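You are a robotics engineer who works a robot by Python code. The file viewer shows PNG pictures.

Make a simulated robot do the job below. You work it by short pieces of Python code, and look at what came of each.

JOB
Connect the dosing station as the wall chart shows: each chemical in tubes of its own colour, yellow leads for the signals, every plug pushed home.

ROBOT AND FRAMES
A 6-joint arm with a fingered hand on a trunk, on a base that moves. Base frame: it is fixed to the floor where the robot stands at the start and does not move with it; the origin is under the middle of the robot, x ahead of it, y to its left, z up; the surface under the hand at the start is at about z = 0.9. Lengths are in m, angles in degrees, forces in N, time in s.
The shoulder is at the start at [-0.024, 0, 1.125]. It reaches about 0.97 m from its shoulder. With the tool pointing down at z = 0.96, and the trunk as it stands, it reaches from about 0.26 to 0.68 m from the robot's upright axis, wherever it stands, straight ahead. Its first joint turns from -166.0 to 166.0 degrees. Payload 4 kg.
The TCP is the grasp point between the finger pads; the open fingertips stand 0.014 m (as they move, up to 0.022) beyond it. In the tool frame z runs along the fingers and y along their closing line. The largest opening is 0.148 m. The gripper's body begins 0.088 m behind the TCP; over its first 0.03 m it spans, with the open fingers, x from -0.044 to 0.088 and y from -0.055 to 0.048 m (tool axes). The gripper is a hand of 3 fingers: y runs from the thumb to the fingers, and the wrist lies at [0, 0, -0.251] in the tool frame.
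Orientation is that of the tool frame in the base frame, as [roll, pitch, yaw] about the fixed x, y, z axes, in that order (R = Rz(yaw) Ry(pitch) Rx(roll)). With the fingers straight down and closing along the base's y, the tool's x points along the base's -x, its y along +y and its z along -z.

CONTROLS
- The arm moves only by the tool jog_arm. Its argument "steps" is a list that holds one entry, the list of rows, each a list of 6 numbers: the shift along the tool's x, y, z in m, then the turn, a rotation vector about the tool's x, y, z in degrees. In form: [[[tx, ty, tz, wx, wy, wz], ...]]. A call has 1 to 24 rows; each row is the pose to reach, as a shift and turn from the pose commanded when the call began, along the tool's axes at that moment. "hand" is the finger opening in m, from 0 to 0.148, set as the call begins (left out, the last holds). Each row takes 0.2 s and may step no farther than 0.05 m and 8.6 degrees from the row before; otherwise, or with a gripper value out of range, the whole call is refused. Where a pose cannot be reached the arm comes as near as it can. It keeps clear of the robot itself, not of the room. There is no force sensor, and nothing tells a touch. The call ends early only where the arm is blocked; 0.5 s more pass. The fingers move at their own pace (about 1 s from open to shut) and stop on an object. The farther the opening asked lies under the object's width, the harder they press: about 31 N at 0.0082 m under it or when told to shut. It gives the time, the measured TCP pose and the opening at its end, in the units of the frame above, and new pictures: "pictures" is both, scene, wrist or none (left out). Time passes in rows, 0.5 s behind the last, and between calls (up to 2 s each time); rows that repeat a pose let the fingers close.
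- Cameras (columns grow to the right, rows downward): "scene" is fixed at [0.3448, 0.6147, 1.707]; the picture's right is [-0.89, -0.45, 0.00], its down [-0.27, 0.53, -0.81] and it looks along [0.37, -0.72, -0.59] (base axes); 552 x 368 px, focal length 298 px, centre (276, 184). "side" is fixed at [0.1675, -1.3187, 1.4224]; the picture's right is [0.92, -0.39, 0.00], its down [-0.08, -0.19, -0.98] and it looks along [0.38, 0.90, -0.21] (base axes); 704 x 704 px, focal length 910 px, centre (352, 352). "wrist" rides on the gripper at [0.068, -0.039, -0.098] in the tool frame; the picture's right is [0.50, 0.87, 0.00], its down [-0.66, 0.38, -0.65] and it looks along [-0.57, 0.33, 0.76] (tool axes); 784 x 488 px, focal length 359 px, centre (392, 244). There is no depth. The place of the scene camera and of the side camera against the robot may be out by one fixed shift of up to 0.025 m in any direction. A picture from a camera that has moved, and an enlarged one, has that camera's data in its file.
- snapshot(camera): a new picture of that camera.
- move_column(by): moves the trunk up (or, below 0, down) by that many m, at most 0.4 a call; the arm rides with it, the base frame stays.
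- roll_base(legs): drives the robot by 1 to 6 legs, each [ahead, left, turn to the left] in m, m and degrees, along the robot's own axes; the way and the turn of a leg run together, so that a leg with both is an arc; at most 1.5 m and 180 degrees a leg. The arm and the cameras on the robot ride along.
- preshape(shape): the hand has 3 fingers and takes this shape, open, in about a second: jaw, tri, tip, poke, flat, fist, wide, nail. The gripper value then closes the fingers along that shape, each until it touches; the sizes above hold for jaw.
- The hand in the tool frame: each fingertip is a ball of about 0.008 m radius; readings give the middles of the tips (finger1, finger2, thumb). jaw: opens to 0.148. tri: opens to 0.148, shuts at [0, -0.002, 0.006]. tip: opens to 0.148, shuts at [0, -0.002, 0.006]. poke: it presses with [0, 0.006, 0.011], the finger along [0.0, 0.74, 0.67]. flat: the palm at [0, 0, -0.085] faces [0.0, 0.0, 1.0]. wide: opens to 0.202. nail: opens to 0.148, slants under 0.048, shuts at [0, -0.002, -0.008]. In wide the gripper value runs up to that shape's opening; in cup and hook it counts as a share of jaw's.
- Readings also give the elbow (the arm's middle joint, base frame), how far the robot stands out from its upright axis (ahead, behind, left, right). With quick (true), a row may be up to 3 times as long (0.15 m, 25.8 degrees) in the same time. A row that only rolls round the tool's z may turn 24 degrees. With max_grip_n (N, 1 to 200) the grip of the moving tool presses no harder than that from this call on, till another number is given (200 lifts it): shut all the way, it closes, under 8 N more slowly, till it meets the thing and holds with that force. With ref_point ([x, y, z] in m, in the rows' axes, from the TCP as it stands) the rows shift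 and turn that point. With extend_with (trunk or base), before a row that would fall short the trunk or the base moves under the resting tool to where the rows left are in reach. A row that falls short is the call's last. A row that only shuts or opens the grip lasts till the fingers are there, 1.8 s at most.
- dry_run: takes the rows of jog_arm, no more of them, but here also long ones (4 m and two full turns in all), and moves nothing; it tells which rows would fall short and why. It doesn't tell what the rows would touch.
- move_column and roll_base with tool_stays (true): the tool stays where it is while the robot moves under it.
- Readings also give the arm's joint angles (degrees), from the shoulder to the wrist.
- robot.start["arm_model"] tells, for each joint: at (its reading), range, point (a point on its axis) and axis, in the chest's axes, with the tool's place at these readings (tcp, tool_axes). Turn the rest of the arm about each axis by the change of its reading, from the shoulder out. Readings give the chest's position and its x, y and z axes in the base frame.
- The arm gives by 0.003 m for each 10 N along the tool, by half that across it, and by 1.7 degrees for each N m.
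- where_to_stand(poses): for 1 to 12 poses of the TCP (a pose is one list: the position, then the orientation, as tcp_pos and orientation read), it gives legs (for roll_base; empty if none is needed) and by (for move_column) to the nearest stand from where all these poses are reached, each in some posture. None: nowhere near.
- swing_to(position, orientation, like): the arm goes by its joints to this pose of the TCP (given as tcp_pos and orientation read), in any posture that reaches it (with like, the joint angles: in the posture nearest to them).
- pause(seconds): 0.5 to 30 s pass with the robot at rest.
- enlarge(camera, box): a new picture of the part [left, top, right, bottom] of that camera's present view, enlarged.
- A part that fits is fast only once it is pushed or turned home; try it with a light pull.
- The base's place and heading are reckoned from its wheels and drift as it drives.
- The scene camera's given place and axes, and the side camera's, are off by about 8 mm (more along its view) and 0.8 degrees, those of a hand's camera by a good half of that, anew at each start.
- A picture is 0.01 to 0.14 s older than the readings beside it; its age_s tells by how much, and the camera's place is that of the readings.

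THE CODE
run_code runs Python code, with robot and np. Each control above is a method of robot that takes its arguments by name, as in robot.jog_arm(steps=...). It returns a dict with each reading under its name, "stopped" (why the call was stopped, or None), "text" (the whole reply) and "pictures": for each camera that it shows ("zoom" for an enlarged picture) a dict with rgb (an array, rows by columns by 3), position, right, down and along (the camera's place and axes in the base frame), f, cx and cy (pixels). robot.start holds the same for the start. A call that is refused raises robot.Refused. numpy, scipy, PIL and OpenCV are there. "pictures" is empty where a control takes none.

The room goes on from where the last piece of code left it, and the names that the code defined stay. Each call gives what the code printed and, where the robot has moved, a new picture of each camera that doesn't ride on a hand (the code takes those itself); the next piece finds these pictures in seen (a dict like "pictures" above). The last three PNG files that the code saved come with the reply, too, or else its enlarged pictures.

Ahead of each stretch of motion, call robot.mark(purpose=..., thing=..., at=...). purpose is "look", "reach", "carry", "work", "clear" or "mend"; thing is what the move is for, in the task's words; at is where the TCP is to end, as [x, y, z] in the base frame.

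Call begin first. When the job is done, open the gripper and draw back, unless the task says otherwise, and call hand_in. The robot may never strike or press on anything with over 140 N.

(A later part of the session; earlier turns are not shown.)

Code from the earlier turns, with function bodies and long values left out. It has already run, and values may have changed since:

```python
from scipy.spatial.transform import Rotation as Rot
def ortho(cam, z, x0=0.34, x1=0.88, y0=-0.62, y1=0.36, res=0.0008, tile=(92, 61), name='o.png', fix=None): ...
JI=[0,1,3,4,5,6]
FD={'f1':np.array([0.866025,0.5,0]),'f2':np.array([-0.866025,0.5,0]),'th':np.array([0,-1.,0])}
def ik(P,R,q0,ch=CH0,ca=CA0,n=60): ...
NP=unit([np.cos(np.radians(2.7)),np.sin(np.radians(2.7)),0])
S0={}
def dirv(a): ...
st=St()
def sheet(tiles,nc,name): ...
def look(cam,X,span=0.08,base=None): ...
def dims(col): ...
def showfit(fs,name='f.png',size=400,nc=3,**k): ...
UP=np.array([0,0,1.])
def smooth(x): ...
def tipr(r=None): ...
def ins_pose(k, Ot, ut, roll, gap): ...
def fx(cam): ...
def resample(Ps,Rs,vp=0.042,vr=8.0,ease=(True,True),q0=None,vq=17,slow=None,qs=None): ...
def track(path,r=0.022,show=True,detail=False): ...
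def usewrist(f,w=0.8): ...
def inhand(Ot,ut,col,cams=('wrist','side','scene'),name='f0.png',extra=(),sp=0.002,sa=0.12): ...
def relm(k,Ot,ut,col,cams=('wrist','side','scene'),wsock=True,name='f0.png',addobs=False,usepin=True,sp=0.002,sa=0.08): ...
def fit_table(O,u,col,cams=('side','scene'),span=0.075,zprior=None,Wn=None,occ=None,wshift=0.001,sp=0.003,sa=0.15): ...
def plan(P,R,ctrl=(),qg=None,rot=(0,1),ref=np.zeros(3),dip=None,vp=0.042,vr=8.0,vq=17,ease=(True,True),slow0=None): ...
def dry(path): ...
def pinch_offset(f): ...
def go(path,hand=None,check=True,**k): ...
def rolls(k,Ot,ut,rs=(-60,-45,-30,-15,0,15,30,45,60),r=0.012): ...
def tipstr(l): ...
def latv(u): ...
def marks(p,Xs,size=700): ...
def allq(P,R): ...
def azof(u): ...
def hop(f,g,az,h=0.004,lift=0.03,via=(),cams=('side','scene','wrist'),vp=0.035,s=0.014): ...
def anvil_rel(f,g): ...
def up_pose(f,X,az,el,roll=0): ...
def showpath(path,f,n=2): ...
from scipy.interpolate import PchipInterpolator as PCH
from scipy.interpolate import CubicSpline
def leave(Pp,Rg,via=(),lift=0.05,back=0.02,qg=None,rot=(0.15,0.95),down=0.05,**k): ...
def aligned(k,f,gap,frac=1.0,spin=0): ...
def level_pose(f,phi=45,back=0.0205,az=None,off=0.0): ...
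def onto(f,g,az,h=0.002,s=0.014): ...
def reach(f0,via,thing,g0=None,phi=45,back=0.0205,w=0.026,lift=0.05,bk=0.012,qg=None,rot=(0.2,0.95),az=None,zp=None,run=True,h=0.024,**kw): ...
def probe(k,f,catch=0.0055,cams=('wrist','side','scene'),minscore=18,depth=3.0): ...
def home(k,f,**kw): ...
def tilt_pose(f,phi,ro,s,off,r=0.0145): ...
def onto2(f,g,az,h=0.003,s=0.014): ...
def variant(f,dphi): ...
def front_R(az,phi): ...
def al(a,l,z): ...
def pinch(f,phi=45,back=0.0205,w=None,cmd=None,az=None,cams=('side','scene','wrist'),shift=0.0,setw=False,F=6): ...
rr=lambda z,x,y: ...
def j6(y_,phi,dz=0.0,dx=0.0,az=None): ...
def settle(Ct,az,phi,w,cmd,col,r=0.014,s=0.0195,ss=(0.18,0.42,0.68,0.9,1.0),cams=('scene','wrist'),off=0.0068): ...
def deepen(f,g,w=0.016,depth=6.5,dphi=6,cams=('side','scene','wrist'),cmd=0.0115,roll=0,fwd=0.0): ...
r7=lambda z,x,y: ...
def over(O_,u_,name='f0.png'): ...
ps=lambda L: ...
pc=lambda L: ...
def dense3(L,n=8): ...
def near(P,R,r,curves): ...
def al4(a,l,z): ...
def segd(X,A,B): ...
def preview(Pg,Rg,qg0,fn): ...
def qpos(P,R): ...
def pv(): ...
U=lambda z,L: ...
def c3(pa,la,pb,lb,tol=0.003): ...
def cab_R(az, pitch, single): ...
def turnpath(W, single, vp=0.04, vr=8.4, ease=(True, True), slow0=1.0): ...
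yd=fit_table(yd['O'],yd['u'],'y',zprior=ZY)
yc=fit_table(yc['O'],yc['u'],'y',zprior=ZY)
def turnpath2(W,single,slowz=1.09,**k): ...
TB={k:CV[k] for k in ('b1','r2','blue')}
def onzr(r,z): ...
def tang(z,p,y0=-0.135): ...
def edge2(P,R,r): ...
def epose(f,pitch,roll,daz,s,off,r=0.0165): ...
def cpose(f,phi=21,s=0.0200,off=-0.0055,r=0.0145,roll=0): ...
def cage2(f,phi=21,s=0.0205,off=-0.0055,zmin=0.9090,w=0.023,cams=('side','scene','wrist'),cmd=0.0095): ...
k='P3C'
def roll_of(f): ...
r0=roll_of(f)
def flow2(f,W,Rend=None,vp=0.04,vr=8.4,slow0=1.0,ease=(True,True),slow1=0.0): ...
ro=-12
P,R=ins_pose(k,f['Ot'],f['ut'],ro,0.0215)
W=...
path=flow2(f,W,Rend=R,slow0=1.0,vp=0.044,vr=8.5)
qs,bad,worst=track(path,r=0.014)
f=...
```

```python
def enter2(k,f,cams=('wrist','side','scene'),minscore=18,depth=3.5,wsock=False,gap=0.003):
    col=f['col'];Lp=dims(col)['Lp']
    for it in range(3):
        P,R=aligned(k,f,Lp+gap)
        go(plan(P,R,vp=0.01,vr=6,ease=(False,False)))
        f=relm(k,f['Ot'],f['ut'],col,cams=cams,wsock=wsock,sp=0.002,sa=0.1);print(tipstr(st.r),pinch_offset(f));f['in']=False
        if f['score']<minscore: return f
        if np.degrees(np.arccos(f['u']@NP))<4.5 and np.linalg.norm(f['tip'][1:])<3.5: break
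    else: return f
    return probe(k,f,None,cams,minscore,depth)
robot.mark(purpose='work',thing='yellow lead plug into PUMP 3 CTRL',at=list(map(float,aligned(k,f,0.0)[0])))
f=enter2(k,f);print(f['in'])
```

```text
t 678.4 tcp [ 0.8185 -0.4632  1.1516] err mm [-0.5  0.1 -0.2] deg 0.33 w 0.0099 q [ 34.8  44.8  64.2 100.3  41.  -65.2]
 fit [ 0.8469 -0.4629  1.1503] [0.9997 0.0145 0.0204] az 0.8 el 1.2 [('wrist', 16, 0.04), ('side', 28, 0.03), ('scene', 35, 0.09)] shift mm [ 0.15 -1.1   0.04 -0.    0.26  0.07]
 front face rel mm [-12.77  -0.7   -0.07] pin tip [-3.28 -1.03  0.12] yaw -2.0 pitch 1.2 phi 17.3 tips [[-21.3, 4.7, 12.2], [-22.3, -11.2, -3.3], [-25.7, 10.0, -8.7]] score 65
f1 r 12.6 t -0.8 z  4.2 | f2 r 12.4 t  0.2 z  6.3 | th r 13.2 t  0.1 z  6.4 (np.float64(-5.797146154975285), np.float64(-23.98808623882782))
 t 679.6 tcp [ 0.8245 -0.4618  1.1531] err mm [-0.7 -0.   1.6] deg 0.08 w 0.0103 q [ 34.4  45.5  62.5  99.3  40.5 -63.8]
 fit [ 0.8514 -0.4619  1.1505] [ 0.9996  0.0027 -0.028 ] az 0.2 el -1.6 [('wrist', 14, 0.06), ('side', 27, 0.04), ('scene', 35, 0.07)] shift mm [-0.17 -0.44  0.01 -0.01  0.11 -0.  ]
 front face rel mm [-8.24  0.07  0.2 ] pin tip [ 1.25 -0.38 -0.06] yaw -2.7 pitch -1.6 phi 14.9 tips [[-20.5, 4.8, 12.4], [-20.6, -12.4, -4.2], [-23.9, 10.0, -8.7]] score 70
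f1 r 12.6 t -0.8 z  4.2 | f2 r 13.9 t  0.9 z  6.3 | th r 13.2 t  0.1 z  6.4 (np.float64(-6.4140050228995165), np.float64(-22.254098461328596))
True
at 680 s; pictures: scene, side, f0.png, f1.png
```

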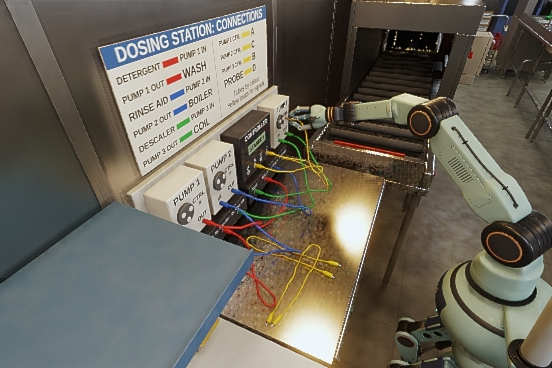

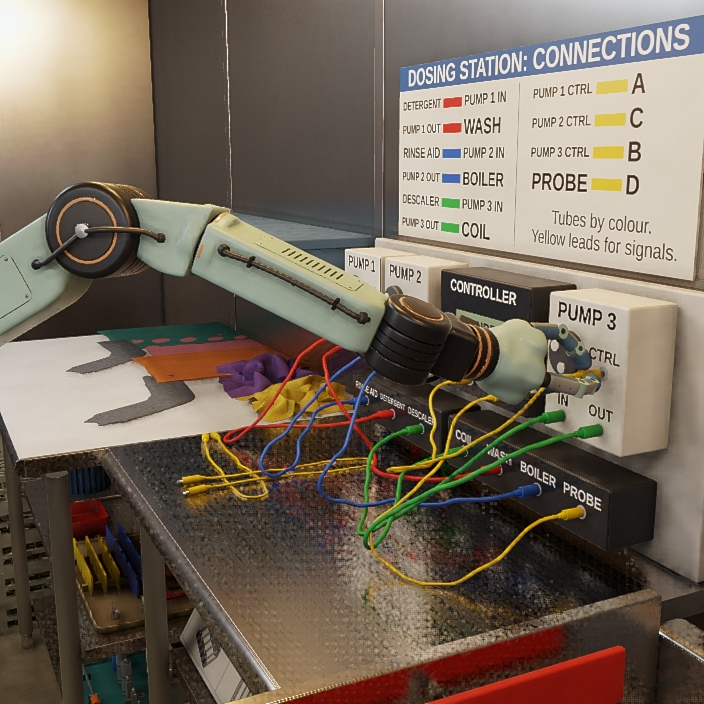

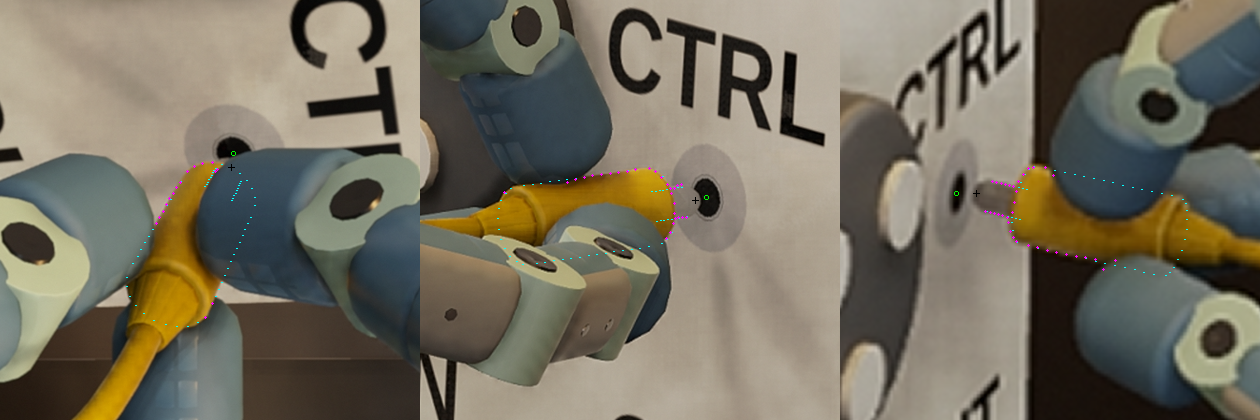

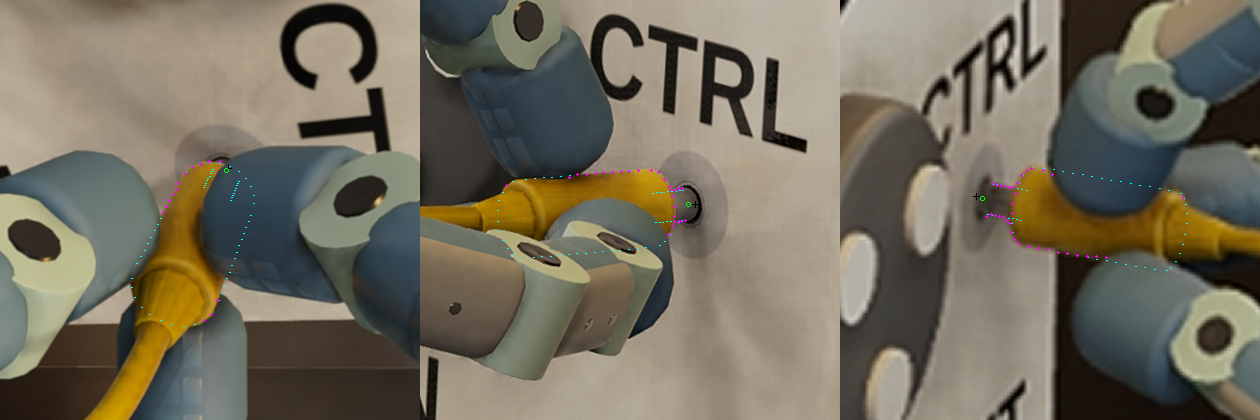

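```python
f=home(k,f,tilt=0.5)
```

```text
t 681.3 tcp [ 0.8349 -0.4634  1.1522] err mm [-7.3 -2.4 -0.7] deg 0.14 w 0.0133 q [ 33.8  47.7  58.7  98.3  39.7 -62.1]
f1 r  9.2 t -1.1 z  4.2 | f2 r 11.2 t  0.7 z  3.1 | th r 11.1 t  0.3 z  3.8
 fit [ 0.8594 -0.4631  1.1498] [ 0.9794 -0.1013 -0.1749] az -5.9 el -10.1 [('wrist', 9, 0.24), ('side', 10, 0.07), ('scene', 20, 0.12)] shift mm [ 0.49 -0.73  0.02  0.01  0.16  0.06]
 front face rel mm [-0.34 -1.54 -0.54] pin tip [ 8.91 -2.97 -2.21] yaw -8.6 pitch -10.1 phi 12.5 tips [[-20.2, 1.9, 6.1], [-19.4, -12.7, -5.4], [-22.8, 5.6, -10.1]] score 38
 t 682.4 tcp [ 0.8328 -0.4618  1.1507] err mm [ 9.4  2.1 -1.4] deg 0.05 w 0.0113 q [ 34.   46.8  60.6  99.5  40.1 -63.7]
f1 r 10.9 t -0.7 z  5.5 | f2 r 12.2 t -0.3 z  6.4 | th r 12.8 t  0.2 z  5.0
 fit [ 0.8595 -0.4622  1.1497] [ 0.9936 -0.0735 -0.0857] az -4.2 el -4.9 [('wrist', 14, 0.13), ('side', 13, 0.04), ('scene', 23, 0.14)] shift mm [ 1.1  -0.57  0.01  0.02  0.13  0.15]
 front face rel mm [-0.18 -0.6  -0.68] pin tip [ 9.21 -1.77 -1.5 ] yaw -7.1 pitch -4.9 phi 14.1 tips [[-20.1, 3.1, 8.1], [-18.8, -12.3, -5.0], [-24.9, 8.0, -10.9]] score 46
DONE P3C 16
at 682 s; pictures: scene, side, f0.png
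```

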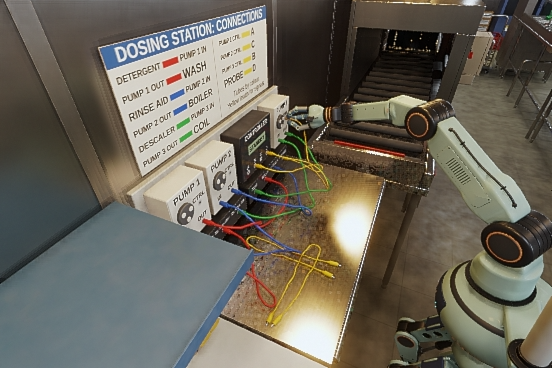

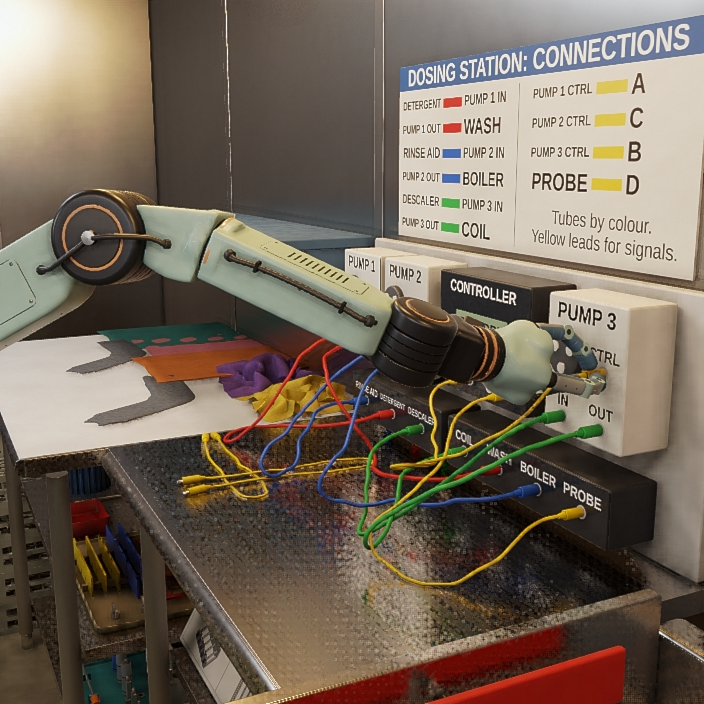

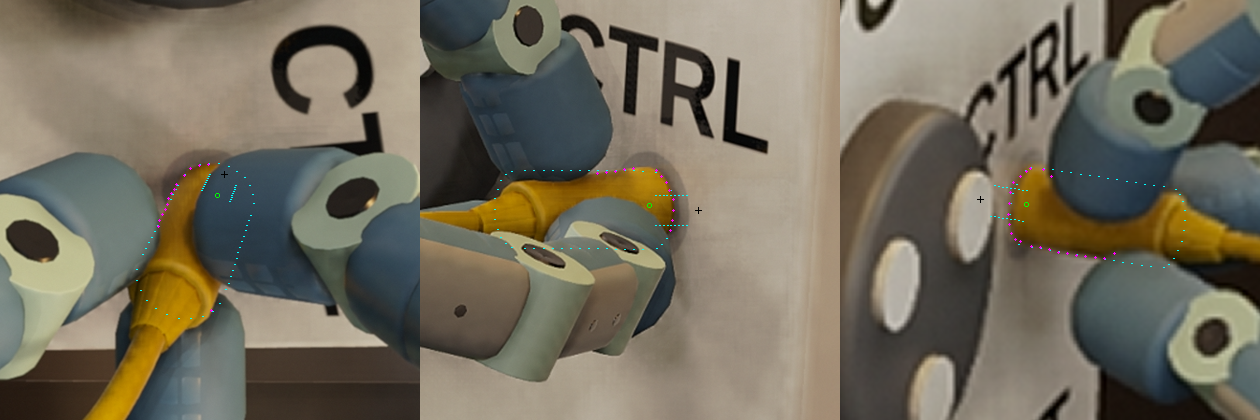

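```python
ZY2=(0.9068,0.0005,0.04)
yd=fit_table(yd['O'],yd['u'],'y',zprior=ZY2,sp=0.003,sa=0.12);yc=fit_table(yc['O'],yc['u'],'y',zprior=ZY2,sp=0.003,sa=0.12);showfit([yd,yc],'b.png',380,4)
st.target='P3C'
Pg,Rg=level_pose(yc,45,0.0205);print(allq(Pg,Rg),near(Pg,Rg,0.02,TB))
via=[np.array([0.62,-0.33,1.24]),np.array([0.48,-0.06,1.12])]
path,bad,worst=leave(Pg+0.024*UP,Rg,via=via,lift=0.04,back=0.015,qg=qpos(Pg,Rg),rot=(0.12,0.95),vr=8.45)
for i in range(0,len(path),2): print(path[i][0],np.round(st.planq[i][JI]),np.round(path[i][1][:,2],2),np.round(path[i][0]-0.251*path[i][1][:,2],2),near(*path[i],0.02,TB))
ortho('scene',0.905,0.36,0.80,-0.15,0.30,0.0006,name='a.png',fix=fx('scene'));
```

```text
fit [ 0.4522 -0.0187  0.9066] [-0.985  -0.1659 -0.0465] az -170.4 el -2.7 [('side', 37, 0.06), ('scene', 56, 0.07)] shift mm [-0.01 -0.01 -0.03 -0.03]
  score 46
 fit [0.455  0.0325 0.9067] [-0.997   0.0635 -0.0441] az 176.4 el -2.5 [('side', 45, 0.05), ('scene', 51, 0.12)] shift mm [ 0.08 -0.03  0.19  0.11]
  score 72
[[-14, 51, 73, 11, 92, -106]] []
 rows 25 q end [ -14.   47.   75.   11.   92. -106.] min|J6| 40 bad [] clear {'panel': (0.0093, 'f1tip', 0), 'headP3I': (0.0138, 'thtip', 1), 'table': (0.0174, 'f2tip', 24)}
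[ 0.8299 -0.46    1.1576] [ 34.  46.  62. 100.  40. -64.] [ 0.96  0.1  -0.25] [ 0.59 -0.49  1.22] []
[ 0.81   -0.4471  1.18  ] [ 35.  41.  66.  96.  42. -65.] [ 0.95  0.13 -0.28] [ 0.57 -0.48  1.25] []
[ 0.7738 -0.4184  1.1921] [ 36.  36.  70.  84.  49. -70.] [ 0.9   0.25 -0.36] [ 0.55 -0.48  1.28] []
[ 0.7206 -0.3674  1.1928] [ 36.  28.  78.  73.  55. -76.] [ 0.79  0.36 -0.49] [ 0.52 -0.46  1.32] []
[ 0.6667 -0.307   1.1816] [ 34.  22.  85.  64.  61. -80.] [ 0.65  0.46 -0.6 ] [ 0.5  -0.42  1.33] []
[ 0.618  -0.2445  1.1617] [ 31.  18.  91.  55.  66. -84.] [ 0.48  0.55 -0.69] [ 0.5  -0.38  1.33] []
[ 0.5746 -0.1814  1.1344] [ 25.  16.  95.  48.  70. -88.] [ 0.26  0.61 -0.75] [ 0.51 -0.33  1.32] []
[ 0.54   -0.1243  1.1033] [ 18.  18.  96.  40.  75. -91.] [ 0.02  0.62 -0.78] [ 0.53 -0.28  1.3 ] []
[ 0.5138 -0.0751  1.0705] [ 10.  22.  94.  34.  79. -95.] [-0.21  0.58 -0.79] [ 0.57 -0.22  1.27] []
[ 0.4945 -0.0331  1.0362] [  2.  28.  91.  27.  83. -98.] [-0.42  0.47 -0.78] [ 0.6  -0.15  1.23] []
[0.4814 0.0012 1.0003] [  -6.   35.   85.   20.   87. -101.] [-0.58  0.3  -0.76] [ 0.63 -0.08  1.19] []
[0.4748 0.0239 0.9657] [ -12.   43.   78.   13.   91. -105.] [-0.67  0.1  -0.73] [ 0.64 -0.    1.15] []
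[0.4735 0.0313 0.939 ] [ -14.   47.   75.   11.   92. -106.] [-0.71  0.04 -0.71] [0.65 0.02 1.12] []
at 682 s; pictures: b.png, a.png
```

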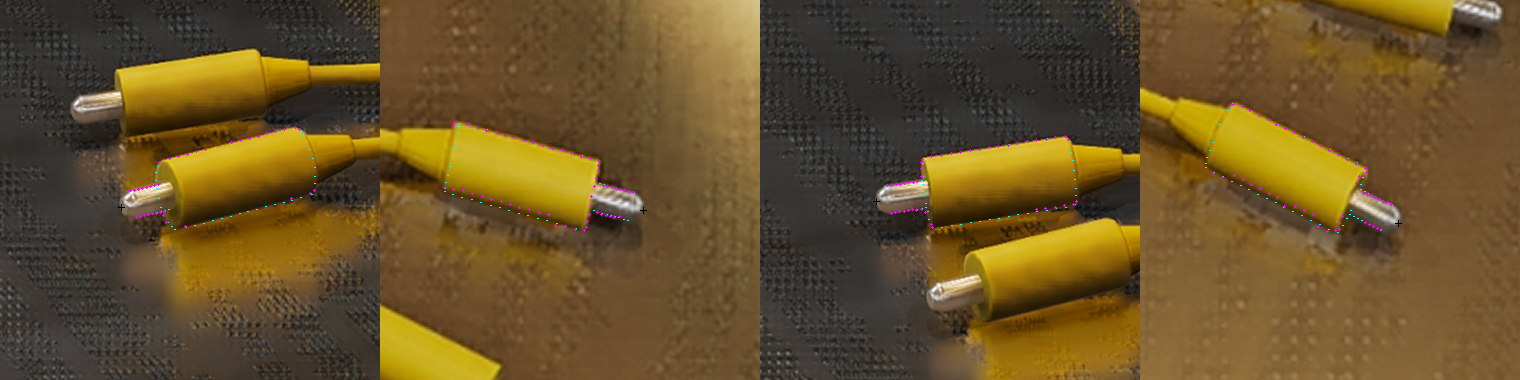

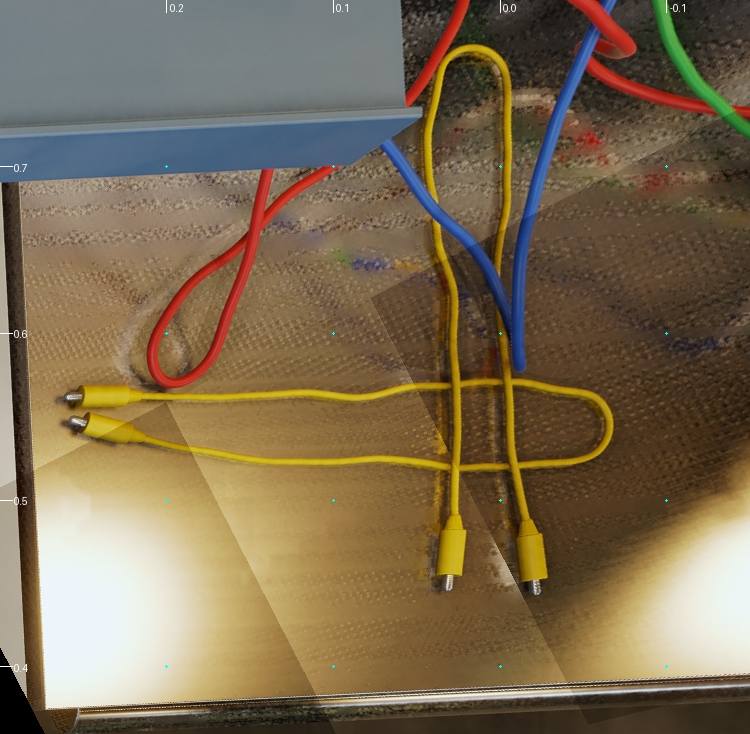

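```python
f,g=reach(yc,via,'yellow lead plug for PUMP 2 CTRL',yd,w=0.024,lift=0.04,bk=0.015,qg=qpos(Pg,Rg),rot=(0.1,0.97),vr=8.55,zp=ZY2,vp=0.046)
O=S0['P3C'];sheet([marks(look('side',O-0.015*NP,0.07),[O]),marks(look('scene',O-0.015*NP,0.1),[O])],2,'b.png')
```

```text
rows 24 q end [ -14.   47.   75.   11.   92. -106.] min|J6| 40 bad [] clear {'panel': (0.0096, 'f1tip', 0), 'headP3I': (0.0137, 'thtip', 0), 'table': (0.0174, 'f2tip', 23)}
 t 687.7 tcp [0.4718 0.0319 0.9386] err mm [-1.7  0.6 -0.4] deg 0.34 w 0.0239 q [ -14.    48.4   73.4   11.1   94.2 -105. ]
 fit [0.4556 0.0326 0.9066] [-0.9952  0.0842 -0.0507] az 175.2 el -2.9 [('side', 38, 0.06), ('scene', 41, 0.09), ('wrist', 38, 0.02)] shift mm [ 0.06 -0.03  0.16  0.02  0.06  0.04]
  score 83
 fit [ 0.4523 -0.0186  0.9066] [-0.9848 -0.1679 -0.0453] az -170.3 el -2.6 [('side', 44, 0.06), ('scene', 13, 0.38)] shift mm [-0.01 -0.03  0.01 -0.04]
  score 23
at 688 s; pictures: scene, side, f0.png, a.png, b.png
```

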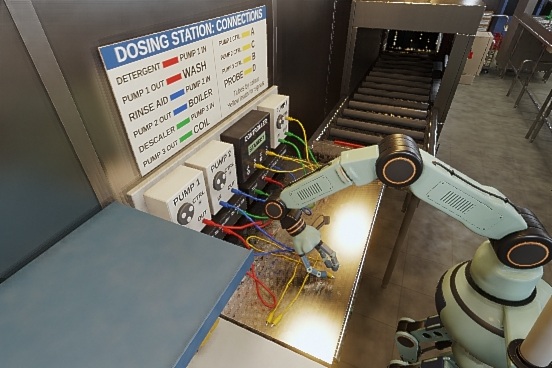

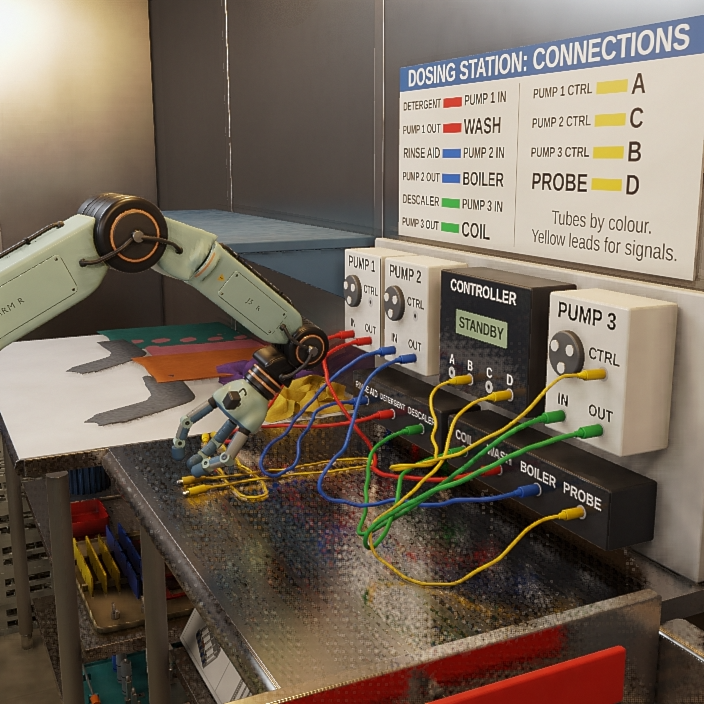

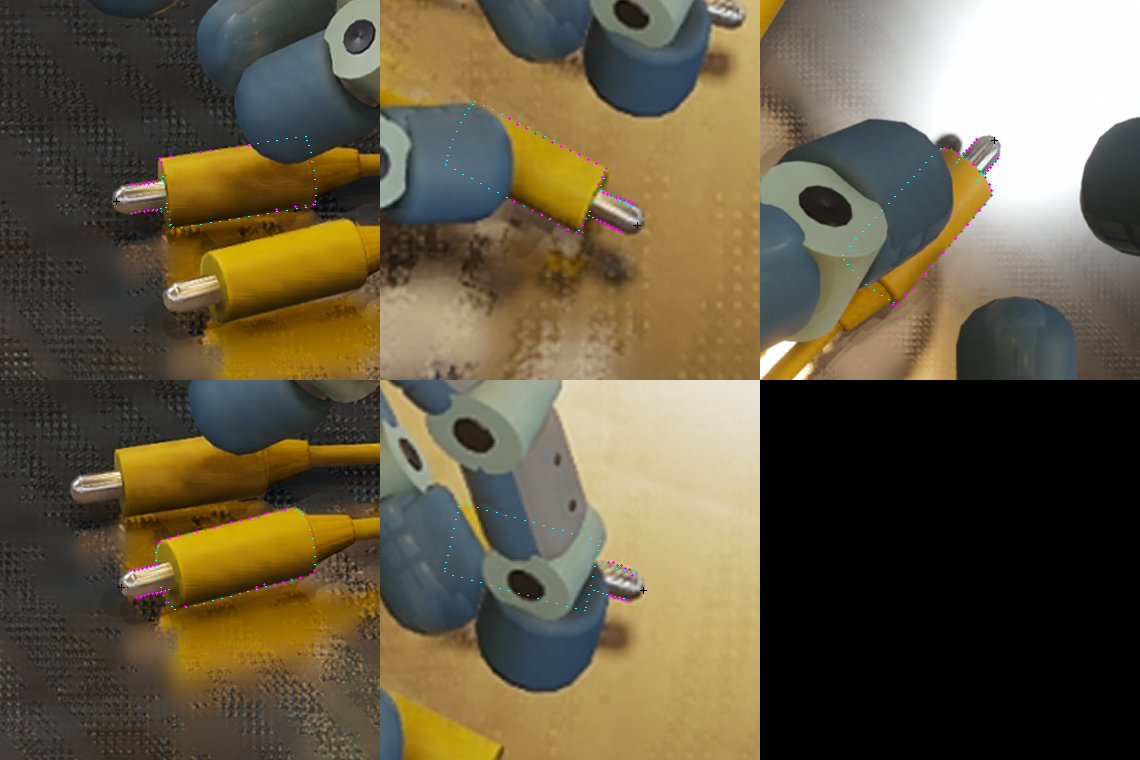

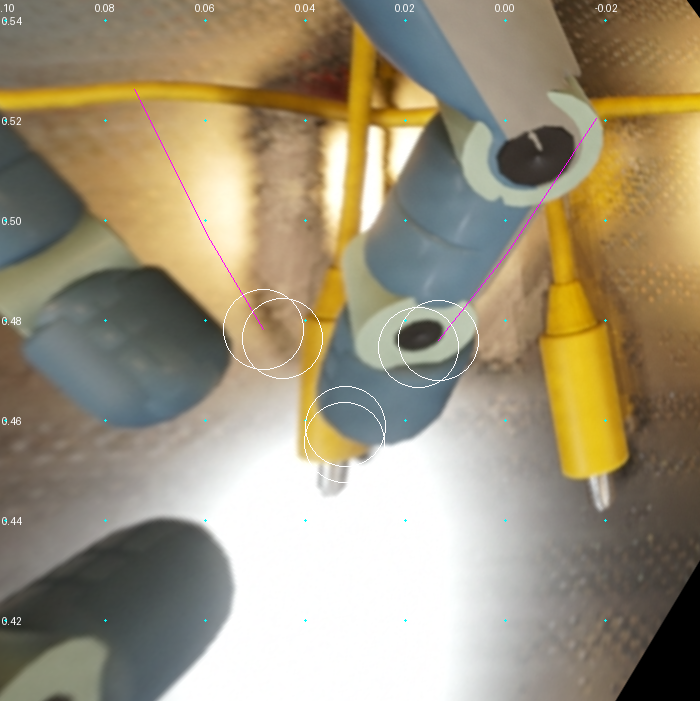

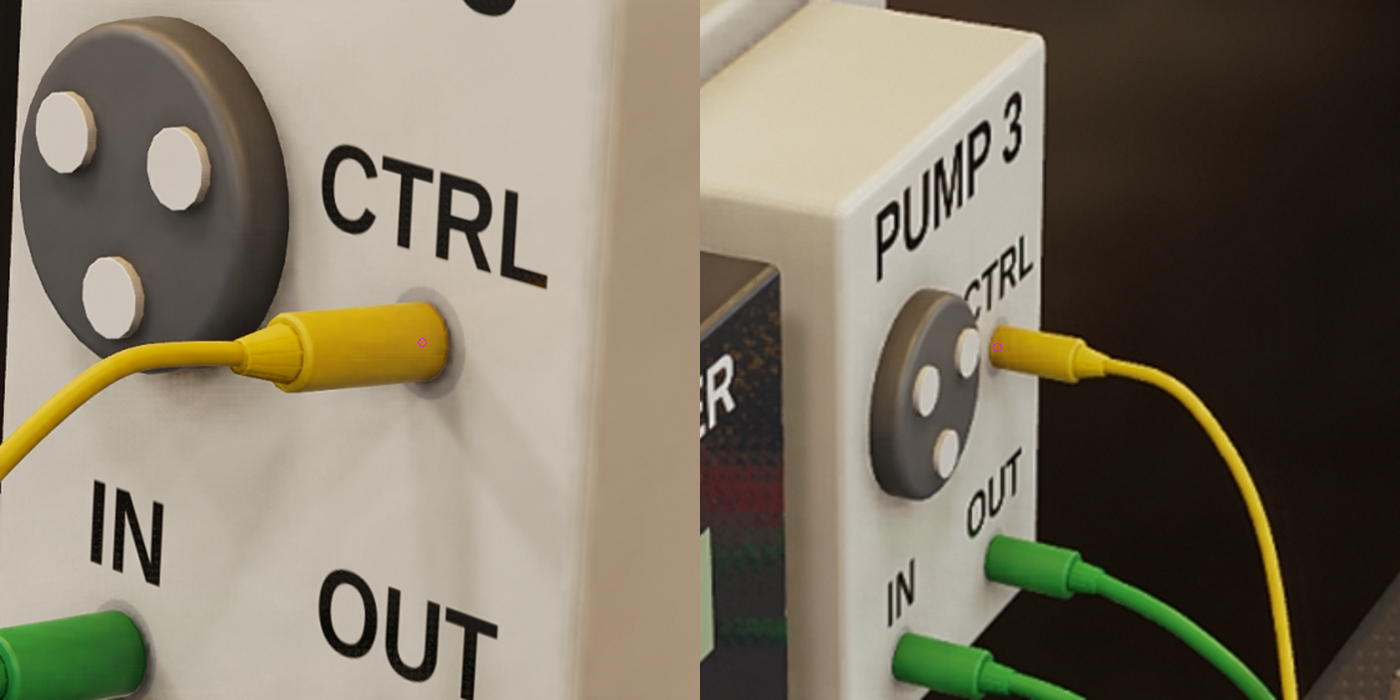

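```python
g=yd;usewrist(f,0.6)
f=pinch(f,back=0.0195)
if pinch_offset(f)[0]<2.8 and f['score']>35:
    robot.mark(purpose='carry',thing='yellow lead plug: rest it on its twin for a deeper grip',at=list(map(float,onto(f,g,187,s=0.006)[0])))
    f=hop(f,g,187,h=0.004,lift=0.032,s=0.006,vp=0.035);print('pitch',np.degrees(np.arcsin(-st.R[2,2])))
```

```text
t 688.7 tcp [0.4735 0.0295 0.9203] err mm [ 0.4 -1.7  1.1] deg 0.58 w 0.0241 q [ -13.6   50.3   72.9   11.1   92.8 -105.3]
  open [[-0.9, 1.4, 23.6], [-21.1, -15.5, 1.7], [-20.7, 17.6, 1.5]]
 t 689.8 tcp [0.4744 0.0313 0.9176] err mm [0.9 0.8 0.3] deg 0.04 w 0.0144 q [ -13.7   50.7   72.5   11.2   92.8 -105.2]
f1 r 10.7 t -0.4 z  3.4 | f2 r 15.0 t -0.7 z  4.2 | th r 14.6 t -0.1 z  5.1 [0.9228 0.9098 0.9088]
 fit [0.4541 0.032  0.9067] [-0.9975  0.043  -0.0553] az 177.5 el -3.2 [('side', 38, 0.06), ('scene', 31, 0.13), ('wrist', 12, 0.02)] shift mm [-0.03 -0.05 -0.06 -0.01 -0.08 -0.06]
  score 64
[[-11.3, -0.1, 15.5], [-22.8, -13.4, 1.8], [-21.6, 12.5, 0.9]] (np.float64(1.3498917900399257), np.float64(-22.22304327562314))
 rows 4 q end [ -12.   46.   79.    4.   92. -114.] min|J6| 92 bad [] clear {'table': (0.0131, 'thtip', 0)}
 t 691.1 tcp [ 0.4559 -0.0169  0.9331] err mm [-0.4  0.8 -0.6] deg 0.5 w 0.0137 q [ -12.2   46.    79.6    4.2   91.8 -113.6]
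f1 r 10.7 t -0.4 z  3.4 | f2 r 15.0 t -0.7 z  4.2 | th r 14.6 t -0.1 z  5.1 [0.9383 0.9253 0.9242]
 fit [ 0.4355 -0.0186  0.9215] [-0.994  -0.1046 -0.0318] az -174.0 el -1.8 [('side', 46, 0.1), ('scene', 30, 0.07), ('wrist', 11, 0.03)] shift mm [ 0.04 -0.05  0.03  0.15 -0.   -0.01]
 in hand [0.0054 0.0031 0.0227] [0.6017 0.3226 0.7307] phi 43.1 tips [[-11.0, 0.7, 16.5], [-22.7, -12.8, 3.1], [-21.8, 13.1, 2.0]] score 74
(np.float64(2.5621581523668384), np.float64(-22.266684016379312)) anvil rel [-5.8 -1.5  2.2 -3.6]
pitch 44.86278130327574
at 691 s; pictures: scene, side, f0.png, f1.png
```

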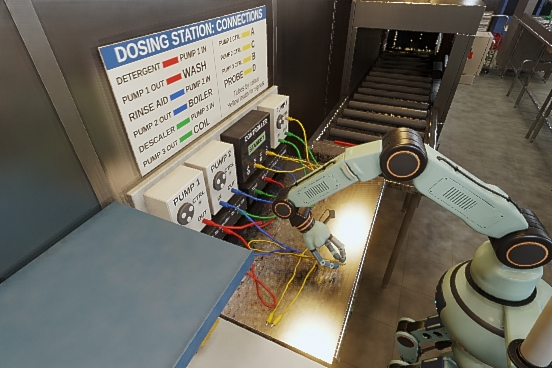

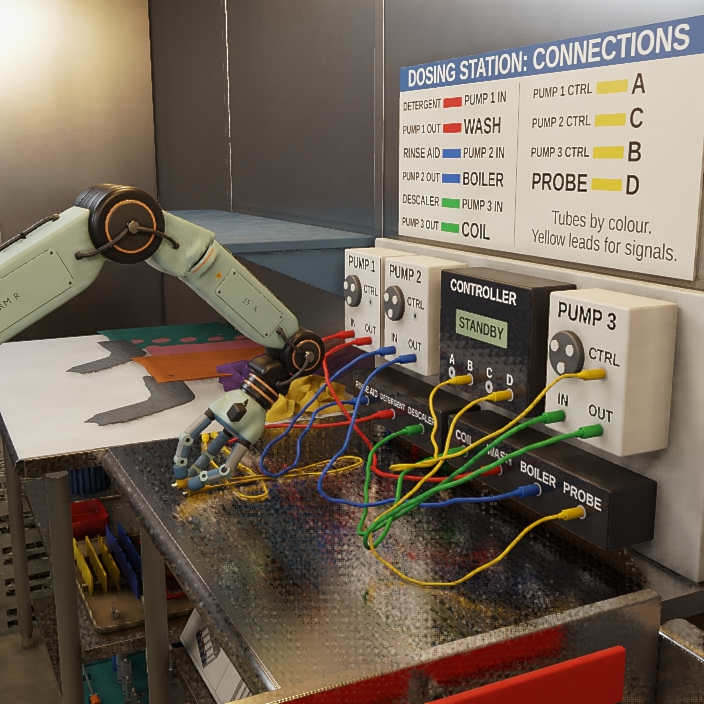

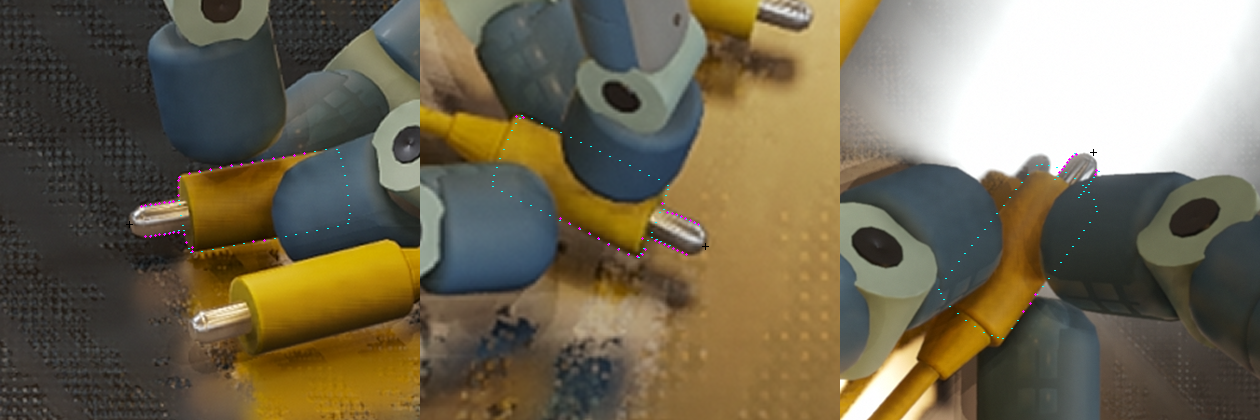

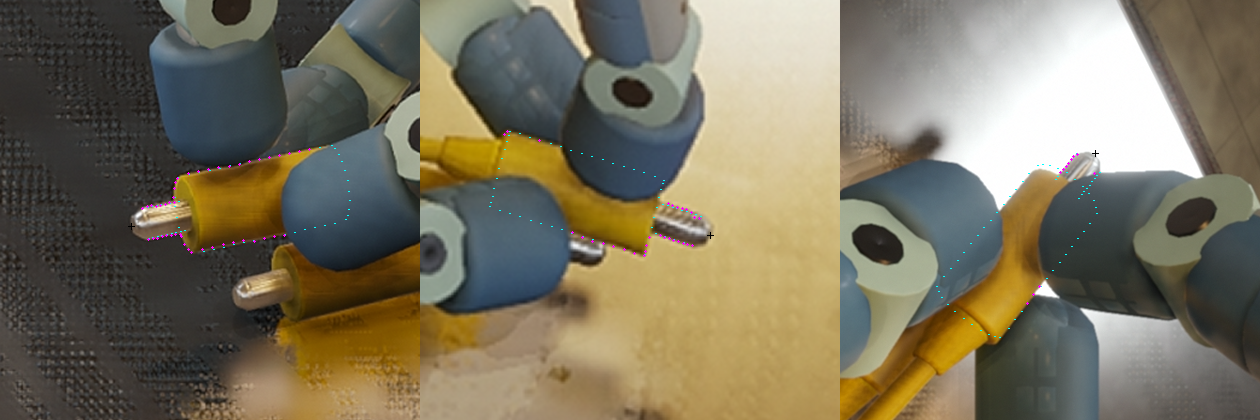

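```python
a=anvil_rel(f,g);d=1e-3*(-3.3*dirv(azof(g['u']))-a[1]*latv(g['u'])-1.2*UP)
robot.mark(purpose='reach',thing='yellow lead plug (deeper grip)',at=list(map(float,st.P+d-0.011*UP)))
go([(st.P+d,st.R)]);f['O']=st.P+st.R@f['Ot'];f['u']=st.R@f['ut'];print(anvil_rel(f,g))
f=deepen(f,g,w=0.017,depth=8.8,dphi=16,cmd=0.0095,fwd=3.2)
```

```text
t 691.7 tcp [ 0.4597 -0.0175  0.9317] err mm [ 0.3  0.4 -0.1] deg 0.08 w 0.0129 q [ -12.    46.6   78.6    4.1   92.2 -113.7]
[-8.4 -0.4  0.8 -3.6]
q end [ -11.5   59.4   63.6    5.3  110.4 -113.4]
f1 r 13.4 t -0.4 z  5.2 | f2 r 17.2 t -0.6 z  5.4 | th r 16.2 t  0.1 z  5.7 0.0168 693.0
f1 r 13.4 t -0.4 z  5.2 | f2 r 13.6 t -0.3 z  4.2 | th r 13.3 t  0.8 z  4.6 0.0165 694.1 [0.9307 0.9137 0.9141]
 fit [ 0.4378 -0.0232  0.9161] [-0.9537 -0.2046 -0.2203] az -167.9 el -12.7 [('side', 37, 0.1), ('scene', 37, 0.14), ('wrist', 16, 0.1)] shift mm [ 0.23 -0.24 -0.52  0.48  0.02 -0.12]
 in hand [0.0062 0.0003 0.0211] [0.3005 0.0315 0.9533] phi 17.6 tips [[-13.3, -1.2, 11.9], [-21.3, -12.0, -7.2], [-17.8, 11.6, -6.0]] score 70
(np.float64(-6.58082083737319), np.float64(-19.522789745644747)) anvil rel [-4.   1.2  0.4  2.5]
at 694 s; pictures: scene, side, f1.png
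```

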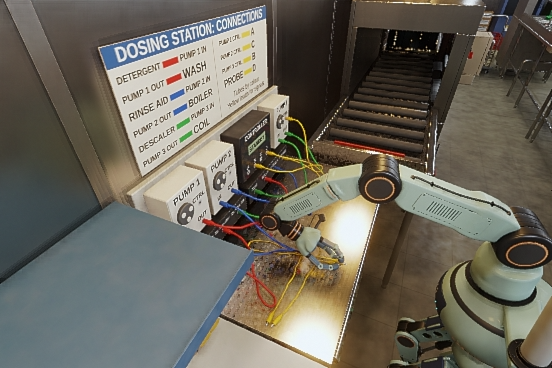

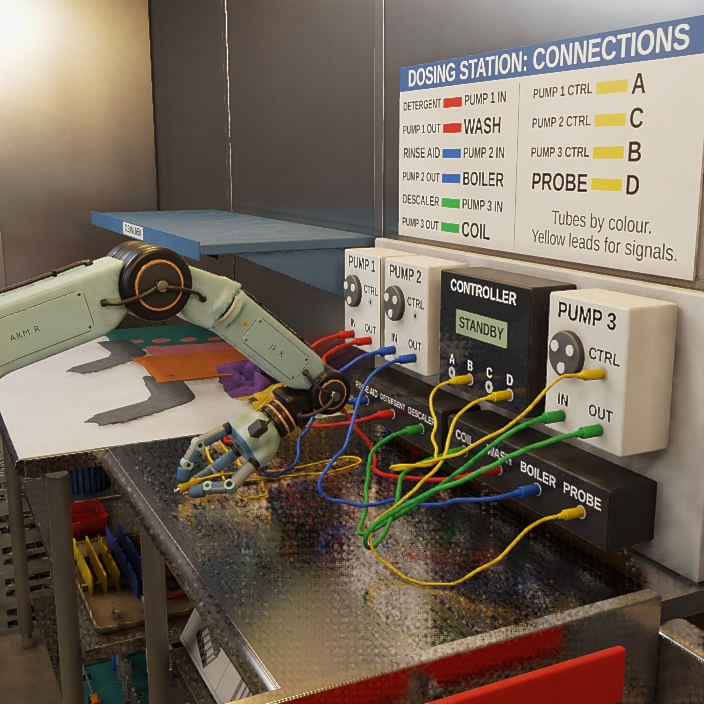

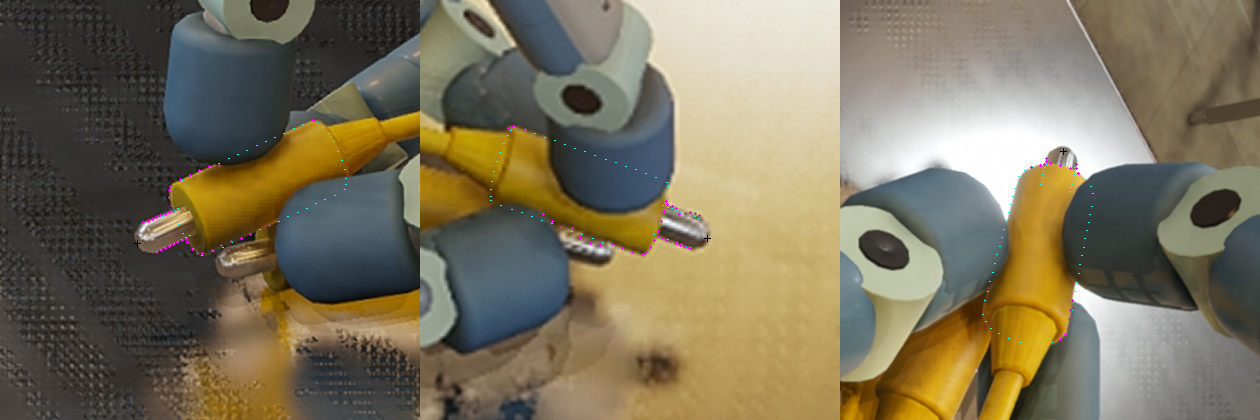

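```python
r0=roll_of(f);print(r0)
W=[(0.445,-0.008,0.975,190,-14,r0),(0.428,0.025,1.08,162,-14,r0/2),(0.422,0.07,1.20,124,0),(0.435,0.11,1.32,92,25),(0.458,0.14,1.44,73,45),(0.475,0.155,1.555,64,55)]
path=flow2(f,W,slow0=1.0,vp=0.044,vr=8.5);qs,bad,worst=track(path,r=0.014);showpath(path,f,3);print(np.round(np.max(qs,0)),np.round(np.min(qs,0)))
print(dry(path[:24]));pathU=path;qtop=qs[-1]
k='P2C';st.target=k;rolls(k,f['Ot'],f['ut'],rs=(-60,-45,-30,-20,-10,0,15))
for ro in (-35,-20):
    P,R=ins_pose(k,f['Ot'],f['ut'],ro,0.0205);print(allq(P,R))
    W2=[(0.474,0.158,1.527,62,53),(0.54,0.128,1.488,54,52),(0.64,0.075,1.40,42,46),(0.715,0.02,1.29,27,31),(0.76,-0.008,1.20,11,10,-0.6*ro),tuple(P)+(2.9,0,-ro)]
    def fn_():
        p=flow2(f,W2,Rend=R,slow0=2,vp=0.038);q_,b_,w_=track(p,r=0.014);showpath(p,f,3);return p
    preview(*pathU[-1],qtop,fn_)
st.target=None
```

```text
-21.08711500958331
 rows 24 q end [-19.  -9. 114. 142.  73. -54.] min|J6| 73 bad [] clear {'table': (0.0126, 'f2tip', 0), 'tubeP2I': (0.0262, 'wrist', 0), 'tubeP2O': (0.0144, 'wrist', 0)}
0 [ 0.456  -0.0169  0.9312] [ -12.   58.   65.    5.  110. -113.] az -168 el -13 f1 up 0.87
3 [0.4363 0.0048 1.0206] [ -11.   45.   75.   14.  111. -101.] az -179 el -14 f1 up 0.86
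6 [0.4268 0.0289 1.0907] [ -7.  34.  83.  27. 108. -79.] az 159 el -14 f1 up 0.83
9 [0.4221 0.054  1.1572] [ -3.  25.  90.  43. 107. -59.] az 137 el -7 f1 up 0.85
12 [0.4234 0.0801 1.2282] [  1.  16. 102.  63. 104. -48.] az 116 el 5 f1 up 0.89
15 [0.4317 0.1038 1.2998] [  2.   6. 116.  87.  99. -46.] az 96 el 21 f1 up 0.91
18 [0.4495 0.1306 1.3954] [ -5.  -3. 124. 116.  91. -48.] az 79 el 39 f1 up 0.85
21 [0.4698 0.1509 1.5166] [-17.  -8. 119. 139.  78. -53.] az 66 el 53 f1 up 0.75
23 [0.475 0.155 1.555] [-19.  -9. 114. 142.  73. -54.] az 64 el 55 f1 up 0.73
[  3.  58.   0. 124. 142. 111. -46.] [ -19.   -9.    0.   65.    5.   73. -113.]
True
now [ -11.5   59.2   63.9    5.2  110.1 -113.4]
-60 [ -4  30  96 156  37 -18] {'panel': (0.0035, 'f1tip')}
-45 [ -5  29  95 161  30 -36] {'panel': (0.0035, 'f1tip'), 'headP2I': (0.0192, 'thtip')}
-30 [ -7  28  94 -10 -25 122] {'panel': (0.0035, 'f1tip'), 'headP2I': (0.0146, 'thdip')}
-20 [ -9  28  94  -1 -22 104] {'panel': (0.0035, 'f1tip'), 'headP2I': (0.0124, 'thdip')}
-10 [-10  28  93  11 -21  84] {'panel': (0.0035, 'f1tip'), 'headP2I': (0.011, 'thdip')}
0 [ -11   28   93 -157   22 -117] {'panel': (0.0035, 'f1tip'), 'headP2I': (0.0105, 'thdip')}
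15 [ -14   28   92 -143   26 -143] {'panel': (0.0035, 'f1tip'), 'headP2I': (0.0112, 'thdip')}
[[-7, 26, 99, -13, -29, 129]]
 rows 20 q end [ -7.  26.  99. 167.  29. -51.] min|J6| 29 bad [(17, [-6.0, 23.0, 103.0, 165.0, 32.0, -56.0], 0), (18, [-7.0, 25.0, 100.0, 167.0, 30.0, -53.0], 0), (19, [-7.0, 26.0, 99.0, 167.0, 29.0, -51.0], 0)] clear {'panel': (0.0234, 'f1tip', 19), 'headP2I': (0.0228, 'thtip', 19)}
0 [0.4739 0.156  1.5494] [-19.  -9. 115. 142.  73. -55.] az 64 el 55 f1 up 0.73
3 [0.5092 0.1427 1.5015] [-17.  -6. 118. 145.  74. -62.] az 57 el 52 f1 up 0.75
6 [0.5965 0.1    1.4479] [-11.   4. 114. 147.  76. -66.] az 48 el 50 f1 up 0.77
9 [0.664  0.0588 1.3693] [ -7.  12. 112. 150.  73. -73.] az 38 el 43 f1 up 0.83
12 [0.7192 0.0167 1.282 ] [ -5.  17. 112. 156.  61. -80.] az 26 el 30 f1 up 0.89
15 [ 0.7533 -0.0054  1.2119] [ -6.  19. 108. 161.  42. -66.] az 13 el 13 f1 up 0.75
18 [ 0.7897 -0.0139  1.157 ] [ -7.  25. 100. 167.  30. -53.] az 4 el 1 f1 up 0.51
19 [ 0.7946 -0.0145  1.1505] [ -7.  26.  99. 167.  29. -51.] az 3 el 0 f1 up 0.48
[[-9, 25, 99, 0, -25, 104]]
 rows 19 q end [ -9.  25.  99. 180.  25. -76.] min|J6| 25 bad [(15, [-7.0, 19.0, 107.0, 168.0, 37.0, -76.0], 0), (16, [-8.0, 22.0, 103.0, 173.0, 30.0, -76.0], 0), (17, [-9.0, 24.0, 100.0, 178.0, 26.0, -76.0], 0), (18, [-9.0, 25.0, 99.0, 180.0, 25.0, -76.0], 0)] clear {'panel': (0.0234, 'f1tip', 18), 'headP2I': (0.0219, 'thtip', 18)}
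0 [0.4739 0.156  1.5494] [-19.  -9. 115. 142.  73. -55.] az 64 el 55 f1 up 0.73
3 [0.5097 0.1424 1.5013] [-17.  -6. 118. 145.  74. -62.] az 57 el 52 f1 up 0.75
6 [0.5972 0.0996 1.4472] [-11.   4. 114. 147.  76. -66.] az 48 el 50 f1 up 0.77
9 [0.6649 0.0582 1.3682] [ -7.  12. 112. 150.  73. -73.] az 38 el 43 f1 up 0.83
12 [0.72   0.0161 1.2803] [ -5.  17. 112. 157.  60. -80.] az 25 el 29 f1 up 0.89
15 [ 0.7599 -0.008   1.2002] [ -7.  19. 107. 168.  37. -76.] az 11 el 10 f1 up 0.80
18 [ 0.7946 -0.0144  1.1507] [ -9.  25.  99. 180.  25. -76.] az 3 el 0 f1 up 0.68
at 695 s; pictures: scene, side
```

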